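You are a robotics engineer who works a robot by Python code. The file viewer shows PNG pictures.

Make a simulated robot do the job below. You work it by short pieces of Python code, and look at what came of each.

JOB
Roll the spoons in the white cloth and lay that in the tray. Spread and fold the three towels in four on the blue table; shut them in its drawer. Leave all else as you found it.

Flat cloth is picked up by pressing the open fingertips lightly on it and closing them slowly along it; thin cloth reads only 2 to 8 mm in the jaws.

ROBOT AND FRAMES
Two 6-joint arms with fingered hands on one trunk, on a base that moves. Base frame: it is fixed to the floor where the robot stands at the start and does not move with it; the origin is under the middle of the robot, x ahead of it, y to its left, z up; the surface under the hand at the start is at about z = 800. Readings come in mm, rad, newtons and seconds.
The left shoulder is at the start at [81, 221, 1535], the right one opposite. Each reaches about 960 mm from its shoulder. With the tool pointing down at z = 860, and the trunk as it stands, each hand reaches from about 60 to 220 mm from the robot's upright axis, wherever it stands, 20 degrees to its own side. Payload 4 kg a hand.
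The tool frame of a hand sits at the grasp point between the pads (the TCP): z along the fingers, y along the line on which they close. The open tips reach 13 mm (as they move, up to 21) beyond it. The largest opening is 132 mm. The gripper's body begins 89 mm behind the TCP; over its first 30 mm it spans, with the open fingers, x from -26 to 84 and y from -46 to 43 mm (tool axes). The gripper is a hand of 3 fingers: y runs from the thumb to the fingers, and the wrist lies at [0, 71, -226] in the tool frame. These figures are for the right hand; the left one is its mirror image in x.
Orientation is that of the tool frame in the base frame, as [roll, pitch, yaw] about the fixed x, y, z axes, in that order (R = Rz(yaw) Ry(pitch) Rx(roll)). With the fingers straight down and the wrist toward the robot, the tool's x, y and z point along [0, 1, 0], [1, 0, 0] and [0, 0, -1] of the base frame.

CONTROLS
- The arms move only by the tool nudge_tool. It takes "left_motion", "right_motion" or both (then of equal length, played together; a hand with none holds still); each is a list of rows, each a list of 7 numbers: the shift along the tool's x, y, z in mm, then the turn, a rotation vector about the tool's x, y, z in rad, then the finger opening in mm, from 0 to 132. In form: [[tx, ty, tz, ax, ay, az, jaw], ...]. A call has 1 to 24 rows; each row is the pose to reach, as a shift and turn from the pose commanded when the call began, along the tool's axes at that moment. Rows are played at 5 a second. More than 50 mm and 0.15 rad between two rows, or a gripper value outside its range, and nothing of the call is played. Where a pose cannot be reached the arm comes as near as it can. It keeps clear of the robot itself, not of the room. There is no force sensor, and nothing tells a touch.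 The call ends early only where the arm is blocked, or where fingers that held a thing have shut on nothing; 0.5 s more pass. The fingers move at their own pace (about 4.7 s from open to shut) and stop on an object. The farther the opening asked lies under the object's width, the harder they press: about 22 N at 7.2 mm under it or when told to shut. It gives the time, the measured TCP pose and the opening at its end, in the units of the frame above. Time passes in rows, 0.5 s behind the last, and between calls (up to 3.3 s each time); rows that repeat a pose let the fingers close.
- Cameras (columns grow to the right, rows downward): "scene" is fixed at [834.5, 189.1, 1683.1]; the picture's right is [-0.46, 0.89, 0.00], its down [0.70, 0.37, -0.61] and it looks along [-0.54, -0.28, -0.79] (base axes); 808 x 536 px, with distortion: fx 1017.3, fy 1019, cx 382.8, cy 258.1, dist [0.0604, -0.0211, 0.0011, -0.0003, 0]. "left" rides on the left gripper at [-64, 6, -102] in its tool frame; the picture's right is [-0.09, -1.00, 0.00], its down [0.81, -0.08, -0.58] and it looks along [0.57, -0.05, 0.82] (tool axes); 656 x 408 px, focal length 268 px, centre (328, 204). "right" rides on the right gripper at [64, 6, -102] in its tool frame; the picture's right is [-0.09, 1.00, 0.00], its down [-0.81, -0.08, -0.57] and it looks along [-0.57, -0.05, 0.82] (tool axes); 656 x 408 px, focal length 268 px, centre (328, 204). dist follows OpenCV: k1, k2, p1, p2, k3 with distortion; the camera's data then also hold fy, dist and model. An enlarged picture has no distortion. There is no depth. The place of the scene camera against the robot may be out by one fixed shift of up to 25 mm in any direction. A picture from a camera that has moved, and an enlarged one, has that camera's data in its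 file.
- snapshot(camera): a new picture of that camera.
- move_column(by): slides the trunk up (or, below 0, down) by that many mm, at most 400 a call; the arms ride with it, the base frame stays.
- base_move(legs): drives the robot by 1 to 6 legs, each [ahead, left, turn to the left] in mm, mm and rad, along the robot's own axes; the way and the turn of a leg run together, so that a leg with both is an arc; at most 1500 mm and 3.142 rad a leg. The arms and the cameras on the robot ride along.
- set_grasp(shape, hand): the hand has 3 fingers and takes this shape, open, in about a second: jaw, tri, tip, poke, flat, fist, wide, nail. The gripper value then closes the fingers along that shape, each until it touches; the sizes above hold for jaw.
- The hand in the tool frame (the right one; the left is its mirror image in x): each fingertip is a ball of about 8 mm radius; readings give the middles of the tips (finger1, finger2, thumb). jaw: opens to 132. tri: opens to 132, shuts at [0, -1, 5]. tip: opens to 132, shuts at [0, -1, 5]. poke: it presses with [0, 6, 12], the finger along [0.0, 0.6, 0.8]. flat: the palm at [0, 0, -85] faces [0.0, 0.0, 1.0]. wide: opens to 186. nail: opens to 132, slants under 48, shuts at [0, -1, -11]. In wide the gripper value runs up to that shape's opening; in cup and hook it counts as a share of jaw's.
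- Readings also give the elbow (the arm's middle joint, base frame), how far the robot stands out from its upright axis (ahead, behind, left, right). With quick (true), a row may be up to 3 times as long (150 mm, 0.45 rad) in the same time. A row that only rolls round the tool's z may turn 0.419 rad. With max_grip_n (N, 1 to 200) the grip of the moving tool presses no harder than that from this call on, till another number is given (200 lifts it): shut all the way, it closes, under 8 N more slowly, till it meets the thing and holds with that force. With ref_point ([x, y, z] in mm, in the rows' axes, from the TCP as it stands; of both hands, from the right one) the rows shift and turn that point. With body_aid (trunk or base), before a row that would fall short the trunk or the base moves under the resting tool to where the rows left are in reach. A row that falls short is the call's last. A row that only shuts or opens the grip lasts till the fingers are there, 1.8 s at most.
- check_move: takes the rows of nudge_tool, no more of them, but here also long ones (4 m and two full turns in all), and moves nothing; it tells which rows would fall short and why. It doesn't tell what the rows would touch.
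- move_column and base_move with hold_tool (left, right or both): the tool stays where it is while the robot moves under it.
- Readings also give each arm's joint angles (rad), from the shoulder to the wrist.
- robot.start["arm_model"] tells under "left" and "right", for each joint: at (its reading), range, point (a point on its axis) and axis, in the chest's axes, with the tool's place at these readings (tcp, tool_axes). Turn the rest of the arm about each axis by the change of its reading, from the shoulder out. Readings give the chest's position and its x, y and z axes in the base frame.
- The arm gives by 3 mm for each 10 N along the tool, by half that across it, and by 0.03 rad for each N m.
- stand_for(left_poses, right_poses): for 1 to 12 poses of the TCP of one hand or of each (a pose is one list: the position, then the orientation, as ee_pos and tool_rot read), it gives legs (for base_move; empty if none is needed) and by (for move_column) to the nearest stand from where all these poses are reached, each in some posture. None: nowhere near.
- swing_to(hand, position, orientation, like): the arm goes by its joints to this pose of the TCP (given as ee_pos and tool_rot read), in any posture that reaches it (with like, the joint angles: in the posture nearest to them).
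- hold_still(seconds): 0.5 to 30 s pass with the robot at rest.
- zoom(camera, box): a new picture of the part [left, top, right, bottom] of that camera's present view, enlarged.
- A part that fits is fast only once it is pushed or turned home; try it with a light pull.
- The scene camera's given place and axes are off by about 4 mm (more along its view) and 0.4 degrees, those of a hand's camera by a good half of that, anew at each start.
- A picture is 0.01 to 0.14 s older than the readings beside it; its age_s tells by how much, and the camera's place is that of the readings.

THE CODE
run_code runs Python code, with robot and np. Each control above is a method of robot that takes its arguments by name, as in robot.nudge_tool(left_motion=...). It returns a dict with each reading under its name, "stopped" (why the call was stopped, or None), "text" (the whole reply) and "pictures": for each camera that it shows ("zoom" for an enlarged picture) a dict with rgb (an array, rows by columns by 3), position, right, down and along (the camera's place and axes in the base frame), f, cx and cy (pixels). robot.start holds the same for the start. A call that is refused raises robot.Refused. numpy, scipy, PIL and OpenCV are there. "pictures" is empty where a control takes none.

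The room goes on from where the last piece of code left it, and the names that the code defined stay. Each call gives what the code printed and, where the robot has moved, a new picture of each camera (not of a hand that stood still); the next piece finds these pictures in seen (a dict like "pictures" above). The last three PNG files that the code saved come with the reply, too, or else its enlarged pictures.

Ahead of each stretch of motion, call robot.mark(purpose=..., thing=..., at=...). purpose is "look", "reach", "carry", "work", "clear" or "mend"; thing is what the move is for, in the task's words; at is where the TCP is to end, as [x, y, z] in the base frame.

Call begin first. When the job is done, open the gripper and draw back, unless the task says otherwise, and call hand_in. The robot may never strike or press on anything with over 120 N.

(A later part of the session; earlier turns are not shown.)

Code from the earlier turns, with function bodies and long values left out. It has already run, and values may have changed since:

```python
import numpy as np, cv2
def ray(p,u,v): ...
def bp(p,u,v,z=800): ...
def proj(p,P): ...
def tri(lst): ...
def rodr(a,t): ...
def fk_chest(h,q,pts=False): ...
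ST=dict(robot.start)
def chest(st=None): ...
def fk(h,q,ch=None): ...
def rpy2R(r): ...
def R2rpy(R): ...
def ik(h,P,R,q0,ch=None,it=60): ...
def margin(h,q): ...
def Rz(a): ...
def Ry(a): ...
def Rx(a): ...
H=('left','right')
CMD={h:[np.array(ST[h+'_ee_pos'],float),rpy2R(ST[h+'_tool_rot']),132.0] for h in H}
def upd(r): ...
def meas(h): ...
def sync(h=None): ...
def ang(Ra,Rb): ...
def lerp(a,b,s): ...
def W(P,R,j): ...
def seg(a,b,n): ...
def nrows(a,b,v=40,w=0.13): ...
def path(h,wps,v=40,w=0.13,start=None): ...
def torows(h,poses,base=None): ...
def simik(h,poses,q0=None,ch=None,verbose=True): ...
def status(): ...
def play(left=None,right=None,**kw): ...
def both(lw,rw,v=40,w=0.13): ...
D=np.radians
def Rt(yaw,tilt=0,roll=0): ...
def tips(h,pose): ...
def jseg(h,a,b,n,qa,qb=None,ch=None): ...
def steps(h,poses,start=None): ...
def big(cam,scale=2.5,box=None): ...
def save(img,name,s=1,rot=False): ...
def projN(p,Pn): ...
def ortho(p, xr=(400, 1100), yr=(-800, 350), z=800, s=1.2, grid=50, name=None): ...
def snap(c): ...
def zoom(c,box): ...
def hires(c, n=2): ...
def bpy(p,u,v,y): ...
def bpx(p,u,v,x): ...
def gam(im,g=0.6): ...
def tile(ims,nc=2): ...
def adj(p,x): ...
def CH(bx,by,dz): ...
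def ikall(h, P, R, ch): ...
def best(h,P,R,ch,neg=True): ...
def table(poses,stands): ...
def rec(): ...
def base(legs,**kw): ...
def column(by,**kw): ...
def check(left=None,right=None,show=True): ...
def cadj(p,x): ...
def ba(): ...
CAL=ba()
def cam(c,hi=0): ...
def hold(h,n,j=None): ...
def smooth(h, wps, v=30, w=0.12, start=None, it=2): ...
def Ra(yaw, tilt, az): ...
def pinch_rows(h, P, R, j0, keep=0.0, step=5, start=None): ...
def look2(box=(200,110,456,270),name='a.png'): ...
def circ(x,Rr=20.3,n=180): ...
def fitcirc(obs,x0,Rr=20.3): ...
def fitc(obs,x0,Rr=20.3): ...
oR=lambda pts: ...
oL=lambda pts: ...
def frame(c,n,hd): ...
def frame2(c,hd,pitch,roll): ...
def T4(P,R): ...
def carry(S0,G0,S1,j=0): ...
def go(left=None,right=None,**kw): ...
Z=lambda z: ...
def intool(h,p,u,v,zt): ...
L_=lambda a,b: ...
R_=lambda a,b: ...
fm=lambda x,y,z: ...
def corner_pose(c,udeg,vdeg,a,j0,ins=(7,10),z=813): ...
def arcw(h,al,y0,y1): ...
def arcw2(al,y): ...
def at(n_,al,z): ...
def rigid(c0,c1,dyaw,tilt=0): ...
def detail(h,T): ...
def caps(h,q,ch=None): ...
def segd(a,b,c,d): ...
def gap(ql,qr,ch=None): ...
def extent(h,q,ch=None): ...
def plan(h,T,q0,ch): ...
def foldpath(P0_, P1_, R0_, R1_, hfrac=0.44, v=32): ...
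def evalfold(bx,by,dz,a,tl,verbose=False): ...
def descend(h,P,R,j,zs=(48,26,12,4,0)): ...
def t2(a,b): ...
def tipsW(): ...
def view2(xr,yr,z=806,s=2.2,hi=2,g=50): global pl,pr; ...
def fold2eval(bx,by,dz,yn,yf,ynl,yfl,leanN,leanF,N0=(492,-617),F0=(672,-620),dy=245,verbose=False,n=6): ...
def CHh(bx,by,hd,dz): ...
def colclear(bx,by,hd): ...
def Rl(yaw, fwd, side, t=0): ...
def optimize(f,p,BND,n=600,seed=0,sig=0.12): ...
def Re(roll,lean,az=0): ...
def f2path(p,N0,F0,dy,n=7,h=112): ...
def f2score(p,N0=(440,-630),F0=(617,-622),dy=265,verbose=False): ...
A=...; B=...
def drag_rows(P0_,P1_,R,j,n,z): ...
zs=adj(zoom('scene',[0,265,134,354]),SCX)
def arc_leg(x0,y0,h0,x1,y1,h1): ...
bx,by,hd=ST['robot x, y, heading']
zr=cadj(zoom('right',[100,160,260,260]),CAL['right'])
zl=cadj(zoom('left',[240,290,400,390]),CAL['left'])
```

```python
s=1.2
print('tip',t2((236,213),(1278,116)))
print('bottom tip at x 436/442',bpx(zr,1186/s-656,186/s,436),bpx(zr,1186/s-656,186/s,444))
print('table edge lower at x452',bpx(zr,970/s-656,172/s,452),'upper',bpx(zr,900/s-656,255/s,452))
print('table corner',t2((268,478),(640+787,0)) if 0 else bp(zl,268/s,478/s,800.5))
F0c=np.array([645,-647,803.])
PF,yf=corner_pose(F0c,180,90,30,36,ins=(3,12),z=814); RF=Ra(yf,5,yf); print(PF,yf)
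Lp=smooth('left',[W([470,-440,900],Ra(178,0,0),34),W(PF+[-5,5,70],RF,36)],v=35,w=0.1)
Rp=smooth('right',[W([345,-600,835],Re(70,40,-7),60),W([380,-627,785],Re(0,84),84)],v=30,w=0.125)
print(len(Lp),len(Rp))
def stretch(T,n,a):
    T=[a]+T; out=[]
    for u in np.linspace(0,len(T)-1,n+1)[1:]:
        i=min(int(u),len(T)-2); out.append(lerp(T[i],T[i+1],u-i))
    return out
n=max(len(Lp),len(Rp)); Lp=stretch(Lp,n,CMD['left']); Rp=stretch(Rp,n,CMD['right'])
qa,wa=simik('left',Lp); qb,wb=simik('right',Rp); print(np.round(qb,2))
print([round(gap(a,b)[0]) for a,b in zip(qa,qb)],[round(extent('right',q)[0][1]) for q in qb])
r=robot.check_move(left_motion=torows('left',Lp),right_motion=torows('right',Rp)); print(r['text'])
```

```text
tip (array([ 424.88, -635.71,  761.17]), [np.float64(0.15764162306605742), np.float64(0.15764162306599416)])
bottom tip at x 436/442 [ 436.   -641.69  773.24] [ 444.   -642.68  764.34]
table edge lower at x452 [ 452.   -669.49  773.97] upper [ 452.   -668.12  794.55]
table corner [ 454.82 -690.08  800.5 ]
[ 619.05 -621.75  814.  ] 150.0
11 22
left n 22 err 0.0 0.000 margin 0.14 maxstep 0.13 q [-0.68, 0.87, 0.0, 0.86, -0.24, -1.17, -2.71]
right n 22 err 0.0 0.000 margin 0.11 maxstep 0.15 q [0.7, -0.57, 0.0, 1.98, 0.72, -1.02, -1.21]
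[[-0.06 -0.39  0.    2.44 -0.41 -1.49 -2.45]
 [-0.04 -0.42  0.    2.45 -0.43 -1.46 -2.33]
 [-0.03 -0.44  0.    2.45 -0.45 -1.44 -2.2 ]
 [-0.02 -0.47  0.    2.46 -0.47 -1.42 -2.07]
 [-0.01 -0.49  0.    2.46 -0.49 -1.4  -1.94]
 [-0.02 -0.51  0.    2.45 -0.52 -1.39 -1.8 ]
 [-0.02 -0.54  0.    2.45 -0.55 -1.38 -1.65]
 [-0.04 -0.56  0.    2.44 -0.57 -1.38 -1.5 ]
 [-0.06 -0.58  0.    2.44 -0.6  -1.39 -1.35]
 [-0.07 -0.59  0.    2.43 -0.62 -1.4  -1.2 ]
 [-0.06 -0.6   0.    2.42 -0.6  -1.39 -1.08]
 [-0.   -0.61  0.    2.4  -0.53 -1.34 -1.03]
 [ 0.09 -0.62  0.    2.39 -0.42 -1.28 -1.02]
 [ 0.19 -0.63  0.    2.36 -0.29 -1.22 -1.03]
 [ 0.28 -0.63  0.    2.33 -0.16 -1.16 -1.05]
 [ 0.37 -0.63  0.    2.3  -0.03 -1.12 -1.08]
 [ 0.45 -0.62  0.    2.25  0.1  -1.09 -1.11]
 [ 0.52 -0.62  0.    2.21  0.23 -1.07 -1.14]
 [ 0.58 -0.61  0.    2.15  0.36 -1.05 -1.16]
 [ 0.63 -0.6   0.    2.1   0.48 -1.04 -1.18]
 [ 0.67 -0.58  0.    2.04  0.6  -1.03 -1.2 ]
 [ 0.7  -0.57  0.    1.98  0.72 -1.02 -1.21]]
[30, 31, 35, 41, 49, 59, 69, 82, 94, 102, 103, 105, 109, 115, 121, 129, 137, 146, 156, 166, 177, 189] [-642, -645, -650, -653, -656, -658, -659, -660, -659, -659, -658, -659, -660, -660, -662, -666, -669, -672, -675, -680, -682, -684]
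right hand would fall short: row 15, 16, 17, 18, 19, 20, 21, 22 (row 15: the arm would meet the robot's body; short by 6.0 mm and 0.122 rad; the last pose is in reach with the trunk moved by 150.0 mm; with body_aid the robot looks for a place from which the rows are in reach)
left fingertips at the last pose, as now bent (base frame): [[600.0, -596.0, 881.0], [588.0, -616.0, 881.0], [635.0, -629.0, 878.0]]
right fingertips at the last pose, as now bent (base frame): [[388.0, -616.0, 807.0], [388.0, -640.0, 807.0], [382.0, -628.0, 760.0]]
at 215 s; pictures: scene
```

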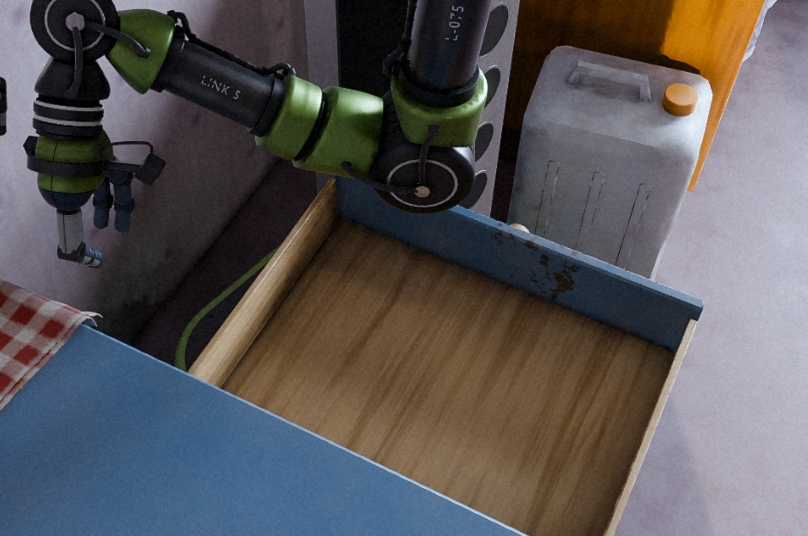

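```python
AZ=-26; RN=Re(0,84,AZ); GN=np.array([438,-624,800.])
preN=GN+[0,0,-10]-RN[:,2]*[1,1,0]*55
Rp=smooth('right',[W([350,-592,832],Re(70,40,-18),60),W(preN,RN,84)],v=30,w=0.125)
n=len(Rp); Lp=smooth('left',[W([470,-440,900],Ra(178,0,0),34),W(PF+[-5,5,70],RF,36)],v=35,w=0.1); Lp=stretch(Lp,n,CMD['left'])
qb,wb=simik('right',Rp)
r=robot.check_move(left_motion=torows('left',Lp),right_motion=torows('right',Rp)); print(r['text'])
def fold2(PF1,RF0,RF1,GN,yN1,yF1,az0,az1,r1=155,l0=84,l1=68,n=22,zl=(830,822),xF1=None):
    prof=np.array([(0,0),(0.015,0.05),(0.1,0.18),(0.25,0.32),(0.4,0.405),(0.52,0.43),(0.65,0.405),(0.8,0.31),(0.92,0.19),(0.985,0.07),(1,0)])
    s=np.r_[0,np.cumsum(np.linalg.norm(np.diff(prof,axis=0),axis=1))]; A=[];B=[]
    u=np.linspace(0,1,n+1)[1:]; u=0.7*u+0.3*(3*u**2-2*u**3)
    for t in u:
        a=np.interp(t*s[-1],s,prof[:,0]); z=np.interp(t*s[-1],s,prof[:,1])
        w=lerp(W(PF1,RF0,0),W([PF1[0] if xF1 is None else xF1,yF1,zl[0]],RF1,0),a); w[1]=lerp(W(PF1,RF0,0),W(PF1,RF1,0),t)[1]; w[0][2]+=z*abs(yF1-PF1[1]); A.append(w)
        B.append(W([GN[0],GN[1]+(yN1-GN[1])*a,GN[2]+(zl[1]-GN[2])*a+z*abs(yN1-GN[1])],Re(r1*t,l0+(l1-l0)*t,az0+(az1-az0)*t),0))
    return A,B
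PF1=pinch_rows('left',PF,RF,36,keep=-1)[-1][0]; print(PF1)
A,B=fold2(PF1,RF,Rl(163,0,32),GN,-364,-378,AZ,0)
qa,wa=simik('left',Lp+[W(PF,RF,0)]+A); qb,wb=simik('right',Rp+[W(GN,RN,0)]+B); print(steps.__doc__)
print([round(gap(a,b)[0]) for a,b in zip(qa,qb)][n::3],[round(extent('right',q)[0][1]) for q in qb][n::3])
r=robot.check_move(left_motion=torows('left',[Lp[n//2],W(PF,RF,0)]+A),right_motion=torows('right',[Rp[n//2],W(GN,RN,0)]+B)); print(r['text'])
```

```text
right n 25 err 0.0 0.000 margin 0.12 maxstep 0.18 q [-0.18, -0.67, 0.0, 2.03, -0.43, -0.69, 0.63]
Traceback (most recent call last):
  File "code118", line 6, in <module>
    r=robot.check_move(left_motion=torows('left',Lp),right_motion=torows('right',Rp)); print(r['text'])
Refused: the rows must be a list of 1 to 24 entries
at 215 s; pictures: none, as the robot has not moved
```

```python
def thin(T,k=24):
    if len(T)<=k: return T
    return [T[int(round(i))] for i in np.linspace(0,len(T)-1,k)]
def chk(L=None,Rr=None):
    a={}
    if L: a['left_motion']=torows('left',thin(L))
    if Rr: a['right_motion']=torows('right',thin(Rr))
    t=robot.check_move(**a)['text']; print('\n'.join(l for l in t.split('\n') if 'fingertips' not in l))
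Rp=smooth('right',[W([350,-592,832],Re(66,38,-18),60),W(preN,RN,84)],v=30,w=0.142)
n=len(Rp); Lp=smooth('left',[W([470,-440,900],Ra(178,0,0),34),W(PF+[-5,5,70],RF,36)],v=35,w=0.1); Lp=stretch(Lp,n,CMD['left'])
qb,wb=simik('right',Rp); chk(Lp,Rp)
def fold2(PF1,RF0,RF1,GN,yN1,yF1,az0,az1,r1=155,l0=84,l1=68,n=22,zl=(830,822),xF1=None):
    prof=np.array([(0,0),(0.015,0.05),(0.1,0.18),(0.25,0.32),(0.4,0.405),(0.52,0.43),(0.65,0.405),(0.8,0.31),(0.92,0.19),(0.985,0.07),(1,0)])
    s=np.r_[0,np.cumsum(np.linalg.norm(np.diff(prof,axis=0),axis=1))]; A=[];B=[]
    u=np.linspace(0,1,n+1)[1:]; u=0.85*u+0.15*(3*u**2-2*u**3)
    for t in u:
        a=np.interp(t*s[-1],s,prof[:,0]); z=np.interp(t*s[-1],s,prof[:,1])
        w=lerp(W(PF1,RF0,0),W([PF1[0] if xF1 is None else xF1,yF1,zl[0]],RF1,0),a); w[1]=lerp(W(PF1,RF0,0),W(PF1,RF1,0),t)[1]; w[0][2]+=z*abs(yF1-PF1[1]); A.append(w)
        B.append(W([GN[0],GN[1]+(yN1-GN[1])*a,GN[2]+(zl[1]-GN[2])*a+z*abs(yN1-GN[1])],Re(r1*t,l0+(l1-l0)*t,az0+(az1-az0)*t),0))
    return A,B
PF1=pinch_rows('left',PF,RF,36,keep=-1)[-1][0]; print(PF1)
A,B=fold2(PF1,RF,Rl(163,0,32),GN,-364,-378,AZ,0)
qa,wa=simik('left',Lp+[W(PF,RF,0)]+A); qb,wb=simik('right',Rp+[W(GN,RN,0)]+B); print(np.round(qb[n:],2))
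print([round(gap(a,b)[0]) for a,b in zip(qa,qb)][n::3],[round(extent('right',q)[0][1]) for q in qb][n::3])
chk([Lp[n//2],W(PF,RF,0)]+A,[Rp[n//2],W(GN,RN,0)]+B)
```

```text
right n 23 err 0.0 0.000 margin 0.12 maxstep 0.20 q [-0.18, -0.67, 0.0, 2.03, -0.43, -0.69, 0.63]
every row is in reach
[ 604.33 -613.25  814.  ]
left n 46 err 0.0 0.000 margin 0.14 maxstep 0.35 q [-0.2, 0.07, 0.0, 1.82, 0.31, -0.95, -2.84]
right n 46 err 0.0 0.000 margin 0.12 maxstep 0.22 q [-1.12, -0.41, 0.0, 1.79, -1.92, -1.23, -0.85]
[[-0.06 -0.54  0.    2.   -0.28 -0.74  0.41]
 [-0.11 -0.54  0.    2.05 -0.37 -0.83  0.4 ]
 [-0.17 -0.54  0.    2.1  -0.47 -0.92  0.4 ]
 [-0.24 -0.54  0.    2.14 -0.56 -1.02  0.37]
 [-0.31 -0.54  0.    2.17 -0.65 -1.11  0.34]
 [-0.39 -0.54  0.    2.2  -0.73 -1.21  0.3 ]
 [-0.47 -0.53  0.    2.23 -0.82 -1.31  0.23]
 [-0.54 -0.51  0.    2.24 -0.9  -1.39  0.16]
 [-0.63 -0.5   0.    2.25 -0.99 -1.47  0.08]
 [-0.7  -0.48  0.    2.26 -1.08 -1.54 -0.01]
 [-0.78 -0.47  0.    2.25 -1.16 -1.59 -0.11]
 [-0.85 -0.45  0.    2.24 -1.25 -1.63 -0.21]
 [-0.91 -0.43  0.    2.21 -1.33 -1.65 -0.3 ]
 [-0.97 -0.42  0.    2.18 -1.4  -1.65 -0.39]
 [-1.02 -0.41  0.    2.13 -1.47 -1.64 -0.46]
 [-1.06 -0.4   0.    2.09 -1.53 -1.62 -0.53]
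 [-1.09 -0.4   0.    2.05 -1.59 -1.58 -0.6 ]
 [-1.11 -0.4   0.    2.   -1.65 -1.54 -0.66]
 [-1.13 -0.4   0.    1.96 -1.7  -1.49 -0.72]
 [-1.14 -0.4   0.    1.91 -1.75 -1.44 -0.76]
 [-1.14 -0.4   0.    1.87 -1.8  -1.37 -0.8 ]
 [-1.14 -0.41  0.    1.83 -1.86 -1.31 -0.83]
 [-1.12 -0.41  0.    1.79 -1.92 -1.23 -0.85]]
[110, 93, 89, 73, 62, 68, 81, 82] [-639, -620, -604, -631, -644, -648, -650, -653]
every row is in reach
at 215 s; pictures: scene
```

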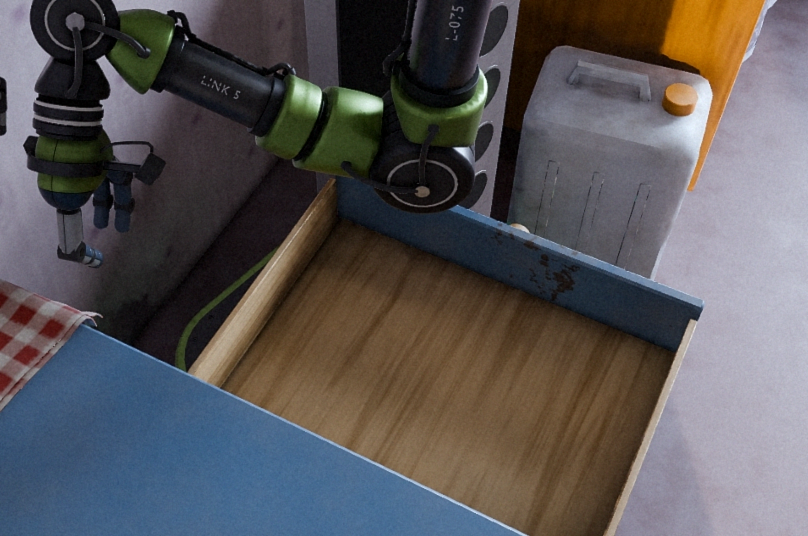

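```python
robot.mark(purpose='reach',thing='red towel, right edge corners',at=preN.tolist())
go(Lp,Rp)
pl=cam('left',2); pr=cam('right',2)
save(tile([gam(ortho(pl,(540,720),(-700,-520),808,3.5,20)),gam(pr['rgb'])[100:730,300:1100]]),'a.png')
```

```text
left n 23 err 0.0 0.000 margin 0.14 maxstep 0.12 q [-0.68, 0.87, 0.0, 0.86, -0.24, -1.17, -2.71]
right n 23 err 0.0 0.000 margin 0.12 maxstep 0.20 q [-0.18, -0.67, 0.0, 2.03, -0.43, -0.69, 0.63]
left [ 615.  -617.8  883.3] cmd [ 614.05 -616.75  884.  ] dang 0.005 open 34.6 q [-0.684, 0.86, 0.0, 0.887, -0.251, -1.187, -2.709]
right [ 389.2 -601.7  789.4] cmd [ 388.84 -600.02  790.  ] dang 0.002 open 83.2 q [-0.187, -0.674, 0.0, 2.039, -0.438, -0.684, 0.642]
t 220.6 base [50.2, -267.1, -0.247] chest [48.4, -266.7, 1308.3]
at 221 s; pictures: scene, right, left, a.png
```

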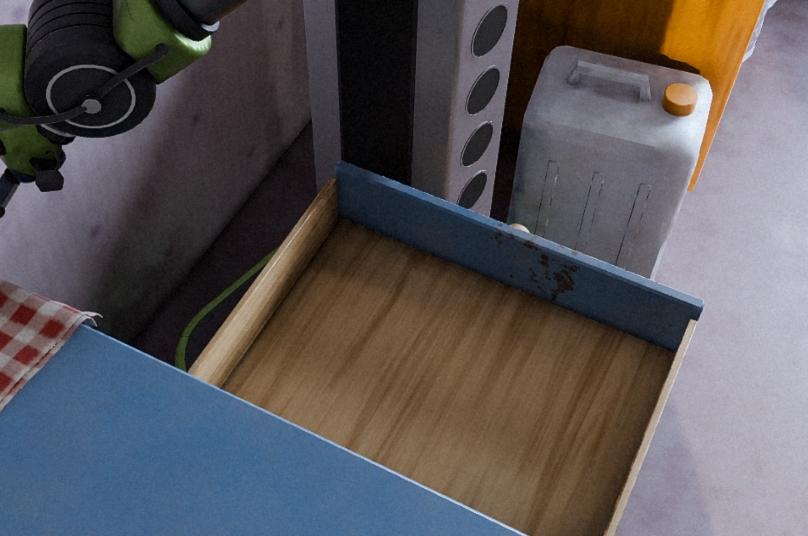

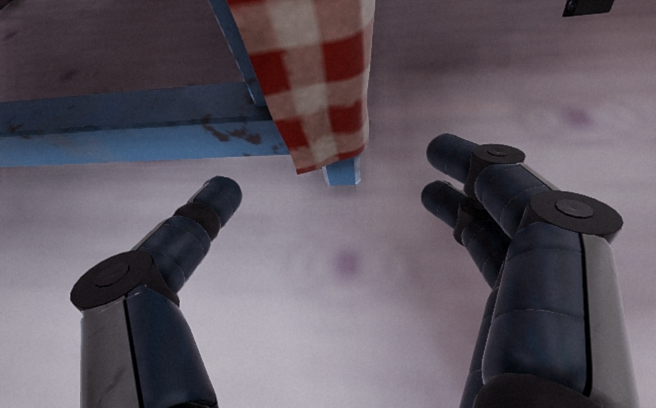

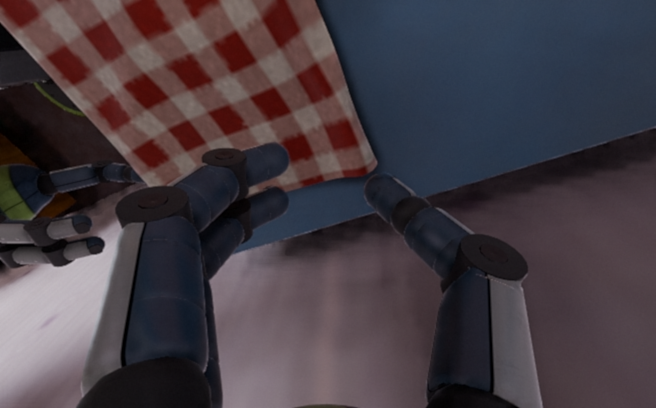

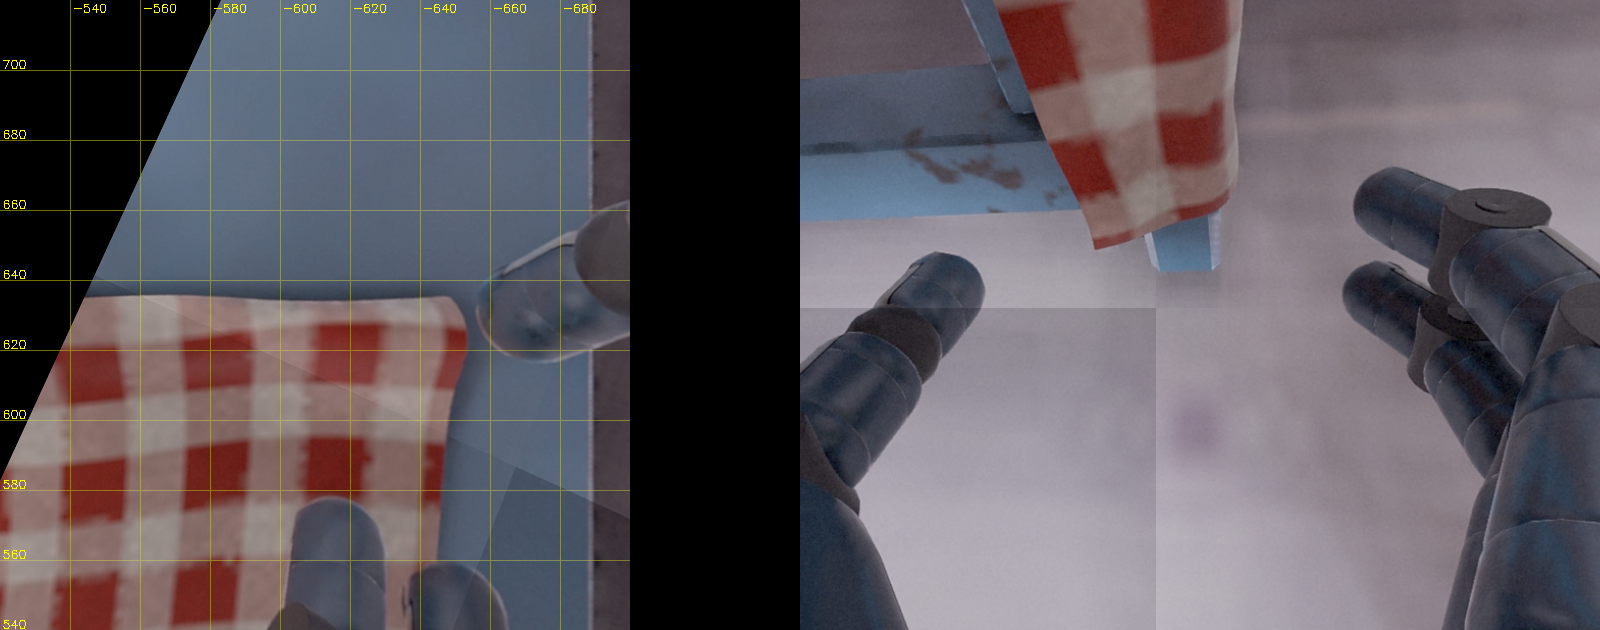

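```python
yf=155; RF=Ra(yf,3,yf); yv=np.array([np.cos(D(yf)),np.sin(D(yf)),0]); PF=np.array([644,-631,813.5])+yv*27.5
robot.mark(purpose='reach',thing='red towel, right edge corners',at=GN.tolist())
L=descend('left',PF,RF,38,zs=(52,34,20,9,3,0))+pinch_rows('left',PF,RF,38,keep=-1,step=4)
g0=np.array([440,-625,790.]); a=CMD['right']
Rr=[lerp(a,W(g0,RN,84),s) for s in (0.25,0.55,0.85,1)]
k=len(L)-len(Rr)
js=list(np.linspace(84,0,k-1)[1:])+[0,0]
for j in js:
    s=1-j/84; Rr.append(W(g0+(GN-g0)*s,RN,j))
print(len(L),len(Rr))
go(L,Rr,max_grip_n=20)
look2(); tipsW()
```

```text
16 16
left n 16 err 0.0 0.000 margin 0.34 maxstep 0.06 q [-0.7, 0.8, 0.0, 0.79, -0.35, -1.04, -2.54]
right n 16 err 0.0 0.000 margin 0.52 maxstep 0.07 q [-0.07, -0.54, 0.0, 2.01, -0.29, -0.74, 0.42]
left [ 602.8 -612.9  813.6] cmd [ 602.76 -611.77  813.5 ] dang 0.004 open 7.4 q [-0.705, 0.796, 0.0, 0.799, -0.353, -1.042, -2.534]
right [ 435.6 -624.8  798.8] cmd [ 438. -624.  800.] dang 0.005 open 0.0 q [-0.066, -0.55, 0.0, 2.012, -0.284, -0.74, 0.414]
t 224.4 base [50.1, -267.1, -0.247] chest [47.1, -266.3, 1308.4]
left 7.4 [[-12.2, 5.9, 2.9], [12.5, 7.1, 3.1], [0.2, -6.0, -0.8]] [[602.4, -599.3, 811.1], [591.0, -621.2, 810.8], [608.2, -615.6, 814.1]]
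right 0.0 [[12.1, 10.9, 7.3], [-12.0, 6.1, 7.7], [0.3, -10.6, 6.0]] [[448.5, -617.6, 808.8], [437.8, -639.2, 804.0], [440.0, -626.6, 787.6]]
at 225 s; pictures: scene, right, left, a.png
```

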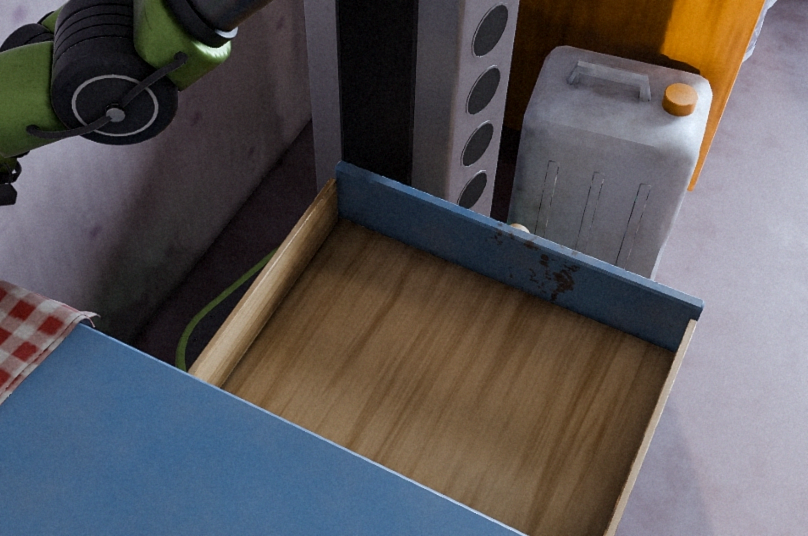

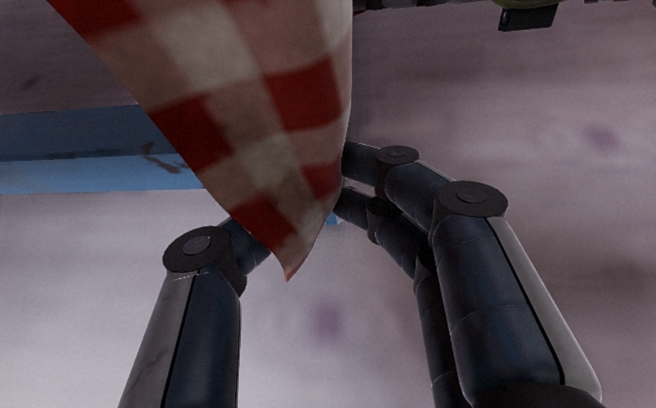

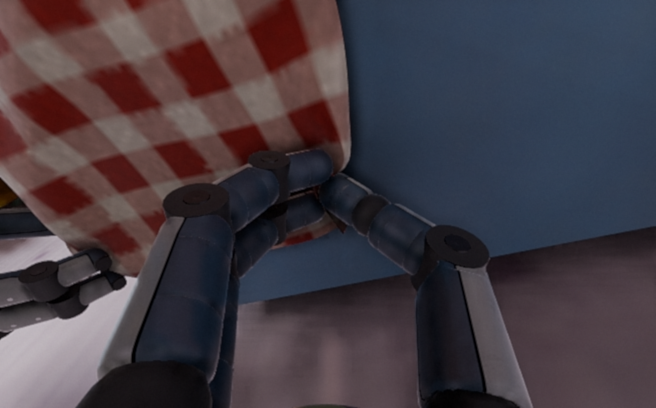

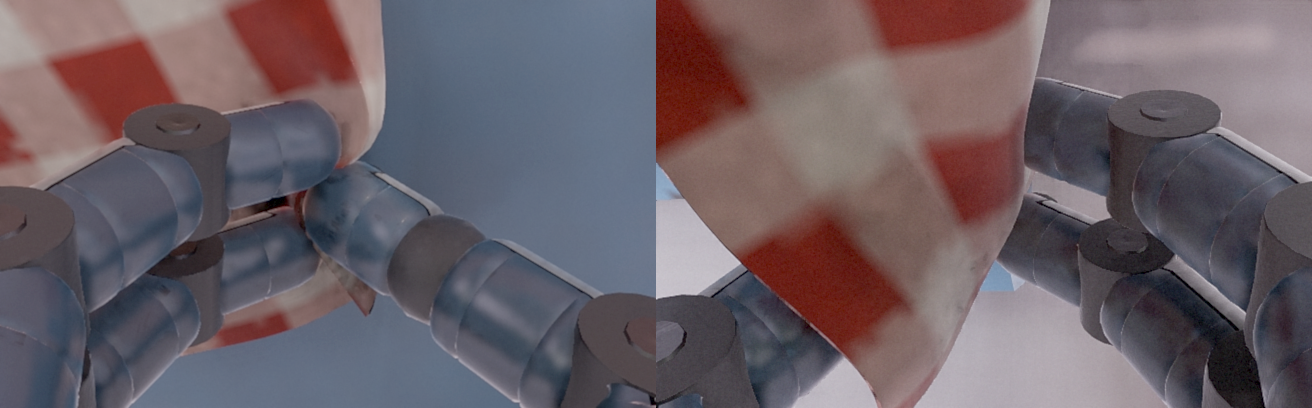

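```python
robot.mark(purpose='work',thing='red towel, second fold',at=[433,-624,812])
go(None,[W([433.5,-623.5,802],RN,0),W([432,-623,808],RN,0),W([432,-623,813],RN,0)])
look2(box=(170,100,490,300)); tipsW()
```

```text
right n 3 err 0.0 0.000 margin 0.51 maxstep 0.02 q [-0.07, -0.56, 0.0, 2.05, -0.28, -0.77, 0.41]
left [ 603.6 -612.9  813.9] cmd [ 602.76 -611.77  813.5 ] dang 0.004 open 5.9 q [-0.705, 0.794, 0.0, 0.805, -0.353, -1.045, -2.536]
right [ 433.1 -624.3  812.2] cmd [ 432. -623.  813.] dang 0.004 open 0.0 q [-0.065, -0.567, 0.0, 2.061, -0.274, -0.764, 0.401]
t 225.7 base [50.3, -267.1, -0.247] chest [48.3, -266.5, 1308.3]
left 5.9 [[-12.2, 5.9, 2.9], [12.5, 7.1, 3.1], [-0.2, -3.8, 1.2]] [[603.2, -599.3, 811.3], [591.8, -621.2, 811.2], [607.1, -614.3, 812.5]]
right 0.0 [[11.7, 5.8, 5.3], [-12.0, 5.7, 5.6], [-1.1, -8.2, 4.4]] [[443.5, -616.4, 817.4], [433.4, -637.8, 817.2], [435.8, -626.8, 803.6]]
at 226 s; pictures: scene, right, a.png
```

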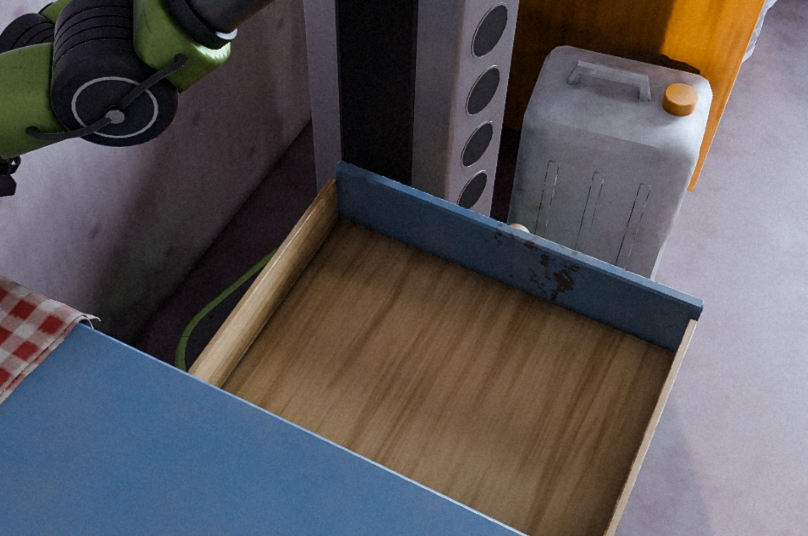

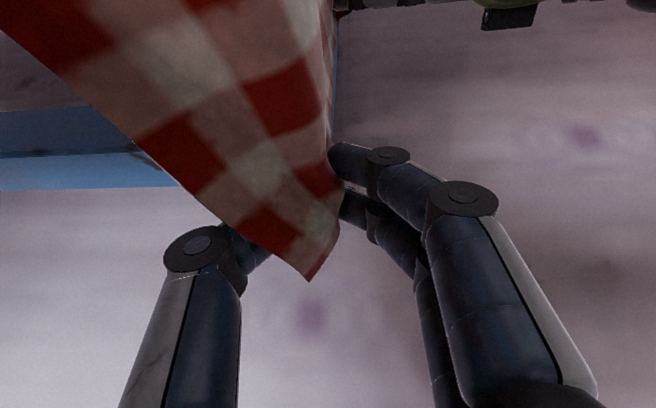

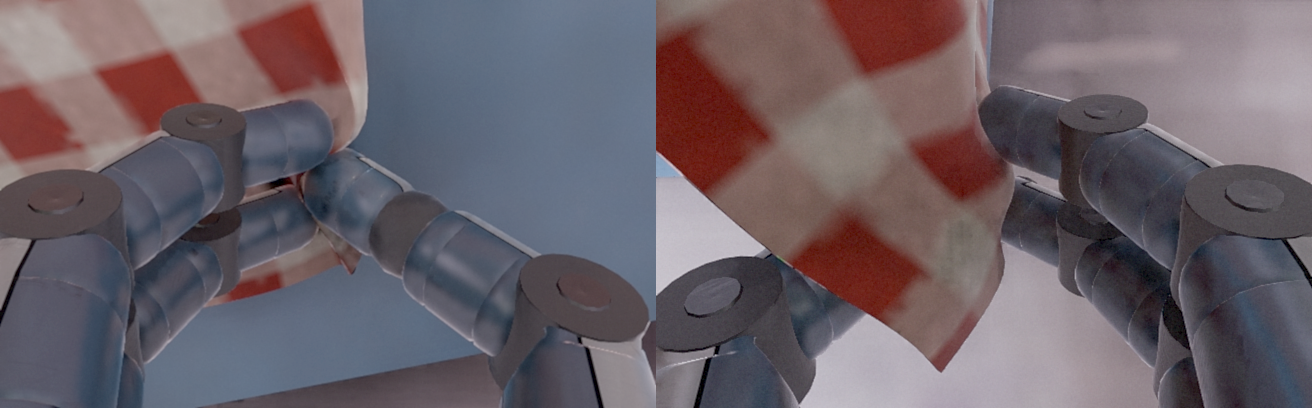

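```python
r=robot.snapshot(camera='right'); print(r['text'][:900])
```

```text
taken
at 226 s; pictures: none, as the robot has not moved
```

```python
robot.mark(purpose='mend',thing='red towel, near right corner grip',at=[432,-623,813])
P=np.array([432,-623,813.])
go(None,[W(P,RN,13),W(P,RN,0)],max_grip_n=22)
look2(box=(170,100,490,300)); tipsW()
```

```text
right n 2 err 0.0 0.000 margin 0.51 maxstep 0.01 q [-0.07, -0.56, 0.0, 2.06, -0.28, -0.77, 0.41]
left [ 603.4 -612.9  813.9] cmd [ 602.76 -611.77  813.5 ] dang 0.004 open 5.9 q [-0.705, 0.794, 0.0, 0.805, -0.353, -1.045, -2.536]
right [ 432.8 -624.4  812.1] cmd [ 432. -623.  813.] dang 0.004 open 0.0 q [-0.065, -0.567, 0.0, 2.059, -0.274, -0.764, 0.401]
t 228.4 base [50.2, -267.1, -0.247] chest [48.3, -266.4, 1308.3]
left 5.9 [[-12.2, 5.9, 2.9], [12.5, 7.1, 3.1], [-0.2, -3.8, 1.2]] [[603.0, -599.3, 811.3], [591.6, -621.2, 811.2], [606.9, -614.3, 812.5]]
right 0.0 [[11.7, 5.8, 5.3], [-11.3, 4.1, 6.3], [0.0, -7.0, 5.0]] [[443.2, -616.5, 817.3], [433.9, -637.5, 815.5], [436.6, -626.2, 804.6]]
at 228 s; pictures: scene, a.png
```

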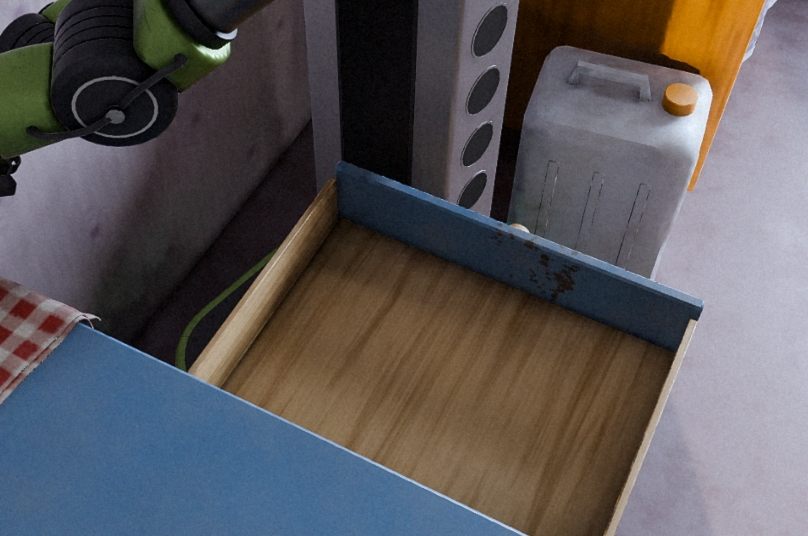

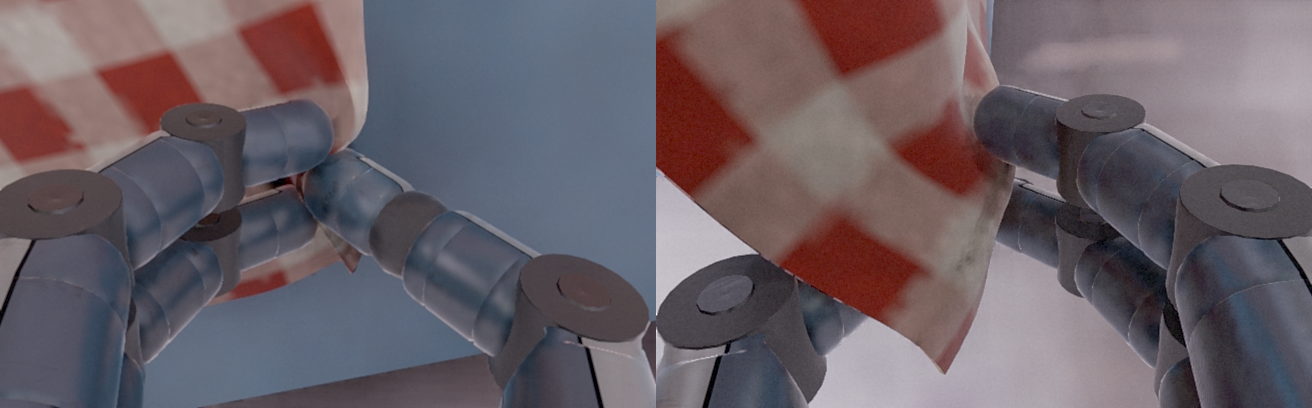

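```python
z0=zoom('right',[170,100,490,300])['rgb']
GN1=CMD['right'][0].copy(); PF1=CMD['left'][0].copy()
A,B=fold2(PF1,RF,Rl(165,0,32),GN1,-364,-380,AZ,18,n=22,zl=(832,824),xF1=606)
for b in B: b[0][0]=433
qa,wa=simik('left',A); qb,wb=simik('right',B); print([round(gap(a,b)[0]) for a,b in zip(qa,qb)][::3]); chk(A,B)
robot.mark(purpose='work',thing='red towel, second fold',at=B[-1][0].tolist())
go(A[:5],B[:5])
z1=zoom('right',[170,100,490,300])['rgb']; z2=zoom('left',[170,100,490,300])['rgb']
save(tile([gam(z0),gam(z1),gam(z2)]),'a.png'); tipsW()
```

```text
left n 22 err 0.0 0.000 margin 0.21 maxstep 0.10 q [-0.21, 0.08, 0.0, 1.83, 0.28, -0.96, -2.79]
right n 22 err 0.0 0.000 margin 0.24 maxstep 0.18 q [-0.85, -0.55, 0.0, 1.87, -2.27, -0.75, -0.46]
[93, 90, 88, 89, 91, 90, 87, 85]
every row is in reach
left n 5 err 0.0 0.000 margin 0.39 maxstep 0.10 q [-0.64, 0.62, 0.0, 1.27, -0.24, -1.22, -2.62]
right n 5 err 0.0 0.000 margin 0.31 maxstep 0.09 q [-0.34, -0.58, 0.0, 2.26, -0.68, -1.15, 0.19]
left [ 603.5 -574.5  872. ] cmd [ 603.3  -573.42  872.44] dang 0.004 open 5.7 q [-0.642, 0.62, 0.0, 1.274, -0.239, -1.232, -2.613]
right [ 433.7 -580.6  875.8] cmd [ 433.   -580.14  877.27] dang 0.004 open 0.0 q [-0.34, -0.583, 0.0, 2.258, -0.682, -1.143, 0.19]
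t 230.8 base [50.2, -267.1, -0.247] chest [48.5, -266.5, 1308.3]
left 5.7 [[-12.2, 5.9, 2.9], [11.3, 7.0, 3.9], [-0.2, -3.8, 1.2]] [[602.6, -561.3, 867.8], [592.5, -582.5, 869.4], [607.0, -575.9, 870.8]]
right 0.0 [[11.7, 5.8, 5.3], [-11.3, 4.1, 6.3], [0.0, -7.0, 5.0]] [[442.2, -569.6, 873.4], [439.1, -589.8, 884.2], [436.4, -585.4, 869.2]]
at 231 s; pictures: scene, right, left, a.png
```

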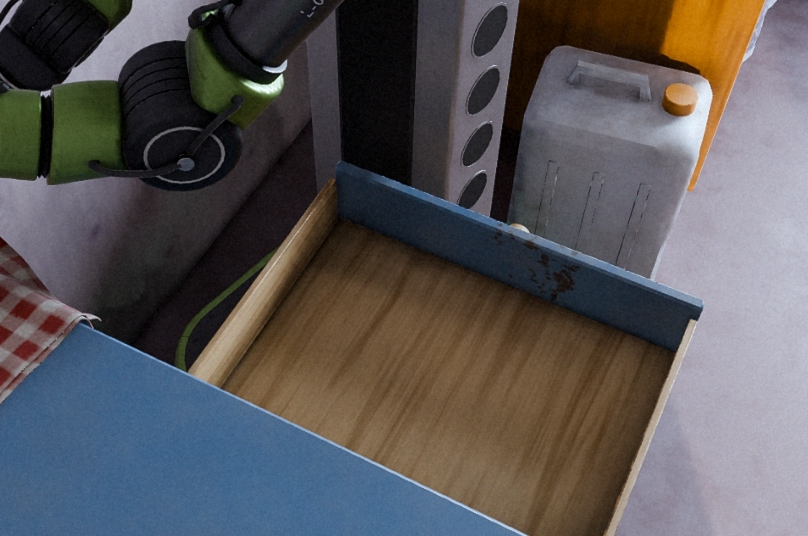

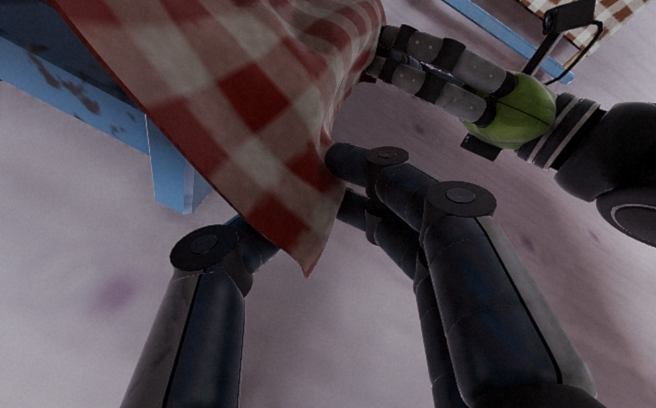

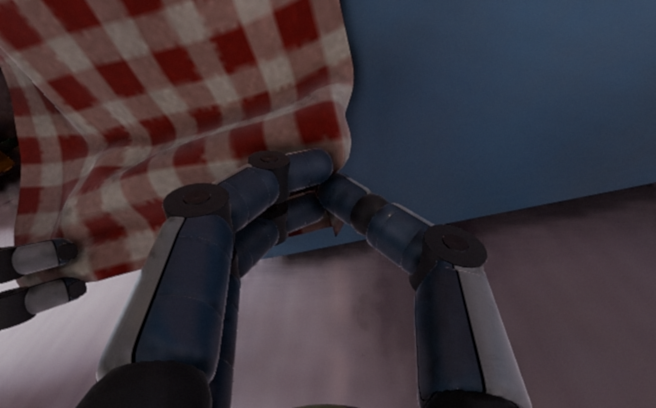

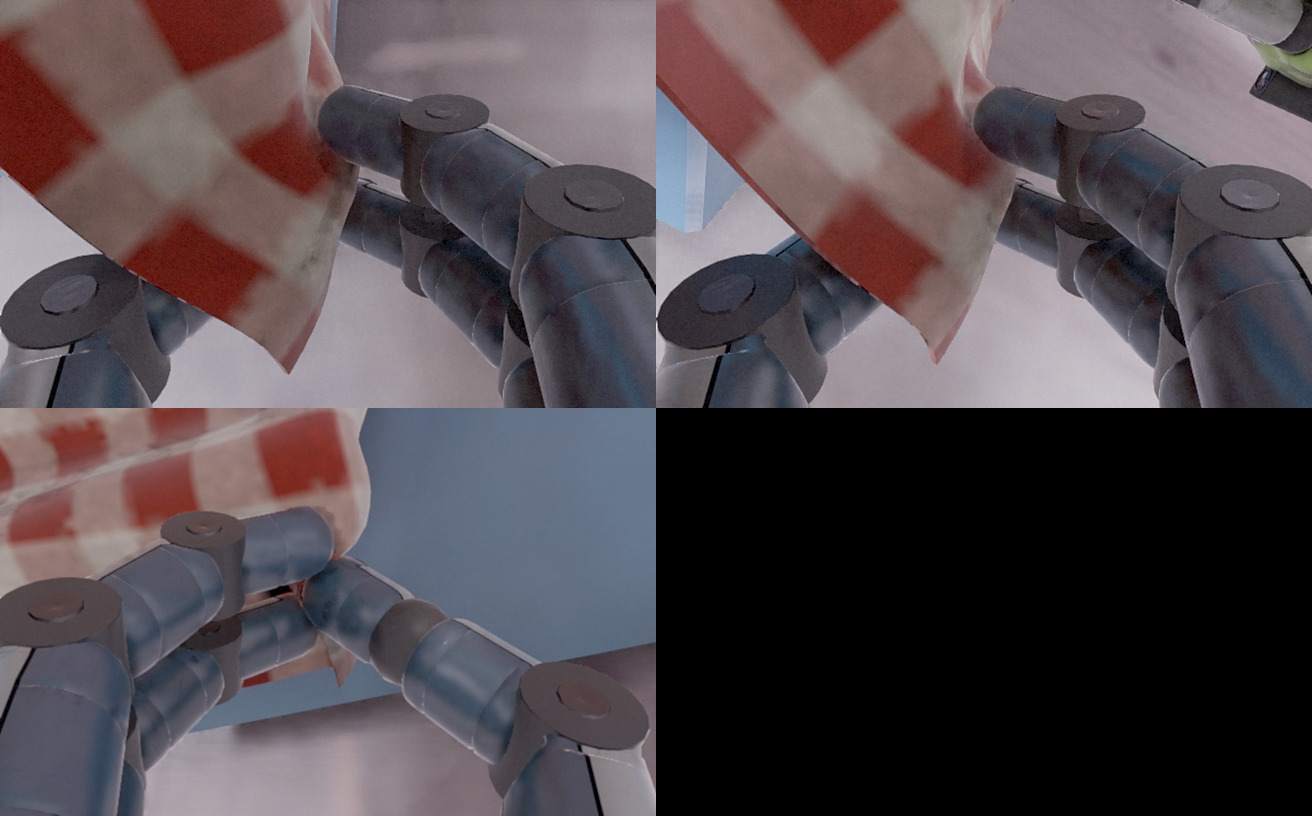

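```python
for i,a in enumerate(A[5:]): a[0][0]=603.3-min(1,(i+1)/3)*3
go(A[5:],B[5:])
pl=cam('left',2); pr=cam('right',2); ps=cam('scene',2)
save(tile([gam(ortho(pl,(380,700),(-560,-280),810,2.4,20)),gam(ortho(ps,(380,700),(-560,-280),810,2.4,20))]),'a.png'); tipsW()
```

```text
left n 17 err 0.0 0.000 margin 0.22 maxstep 0.08 q [-0.21, 0.06, 0.0, 1.84, 0.27, -0.97, -2.78]
right n 17 err 0.0 0.000 margin 0.24 maxstep 0.18 q [-0.85, -0.55, 0.0, 1.87, -2.27, -0.76, -0.46]
left [ 600.9 -380.4  832.1] cmd [ 600.3 -380.   832. ] dang 0.003 open 5.5 q [-0.215, 0.058, 0.0, 1.852, 0.267, -0.965, -2.78]
right [ 434.4 -364.2  823.4] cmd [ 433. -364.  824.] dang 0.002 open 0.0 q [-0.85, -0.548, 0.0, 1.874, -2.265, -0.759, -0.464]
t 235.2 base [50.2, -267.1, -0.247] chest [48.0, -265.4, 1308.3]
left 5.5 [[-12.2, 5.9, 2.9], [11.3, 7.0, 3.9], [0.0, -4.4, 0.3]] [[598.4, -370.7, 822.6], [591.2, -390.2, 833.6], [605.1, -381.5, 832.4]]
right 0.0 [[11.7, 5.8, 5.3], [-11.3, 4.1, 6.3], [0.0, -7.0, 5.0]] [[437.9, -371.6, 811.9], [436.6, -350.9, 822.0], [442.0, -364.9, 827.4]]
at 235 s; pictures: scene, right, left, a.png
```

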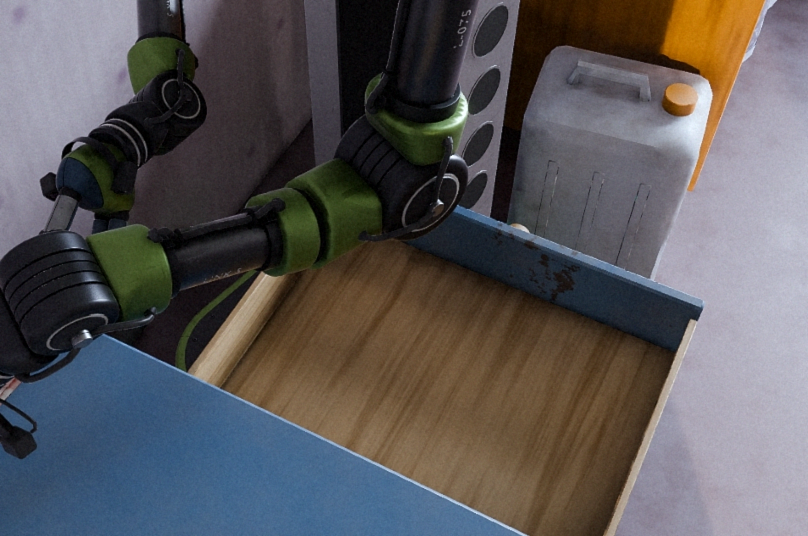

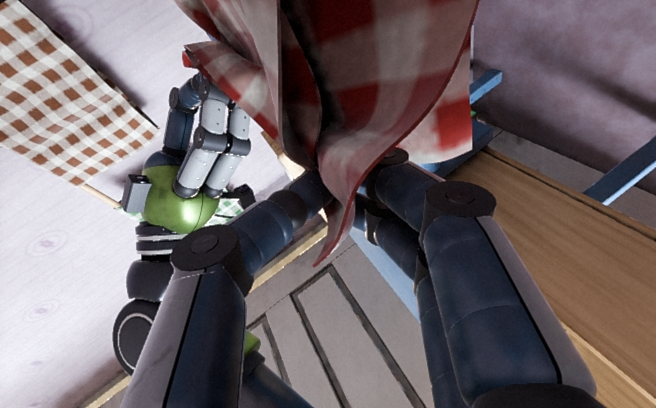

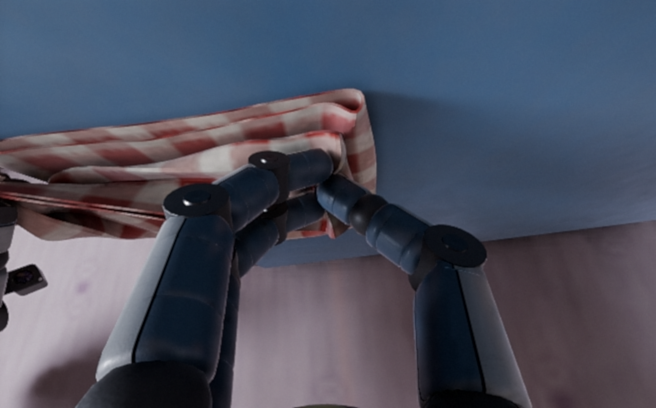

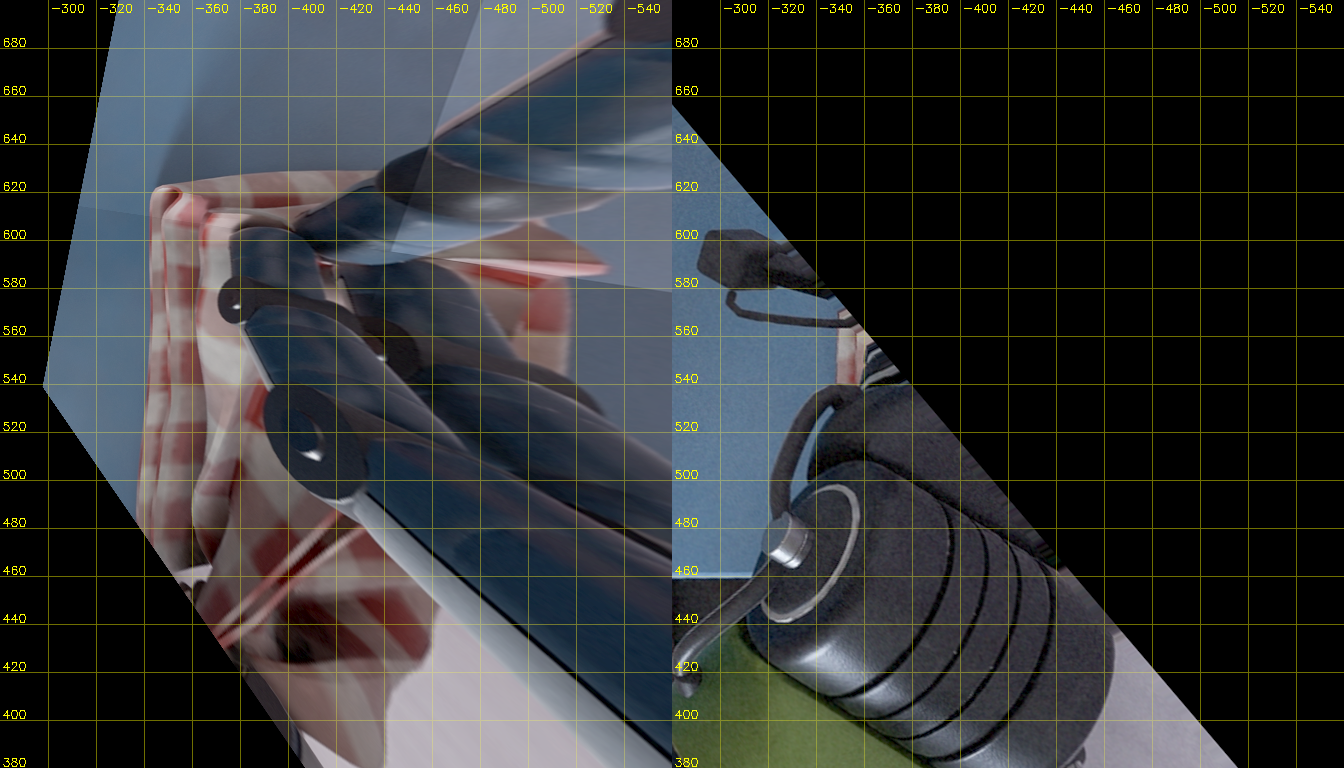

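```python
R55=Rl(168,0,56)
T=path('left',[W([603,-366,839],R55,0)],v=10,w=0.11); T+=[W([604,-364,837],R55,14),W([604,-364,837],R55,28),W([604,-362,838],R55,38)]
qa,_=simik('left',T); print([np.round(caps('left',q)['cam'][1]) for q in qa][-1:],[round(extent('left',q)[0][2]) for q in qa],gap(qa[-1],np.array(ST['right_joint angles']))); chk(T,None)
robot.mark(purpose='work',thing='red towel, second fold',at=[604,-362,838])
go(T,None)
pl=cam('left',2); pr=cam('right',2)
save(tile([gam(pl['rgb']),gam(pr['rgb'])],1),'a.png',0.8); tipsW()
```

```text
left n 7 err 2.4 0.026 margin 0.00 maxstep 0.17 q [-0.02, -0.03, 0.0, 1.76, 0.86, -0.75, -3.0]
[array([ 610., -240.,  841.])] [818, 820, 821, 822, 820, 820, 821] (np.float64(87.39164480851304), 'fing', 'tip')
every row is in reach
left n 7 err 2.4 0.026 margin 0.00 maxstep 0.17 q [-0.02, -0.03, 0.0, 1.76, 0.86, -0.75, -3.0]
BAD left [np.float64(2.4100670767442742), np.float64(0.026486228669396584), np.float64(0.0), np.float64(0.16561456656163476)] [np.float64(3.97090984536291), np.float64(0.10552280114881313)]
Traceback (most recent call last):
  File "code127", line 5, in <module>
    go(T,None)
    ~~^^^^^^^^
  File "code50", line 4, in go
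    r=_go(left,right,**kw)
  File "code15", line 17, in go
    assert check(left,right)
           ~~~~~^^^^^^^^^^^^
AssertionError
at 235 s; pictures: scene
```

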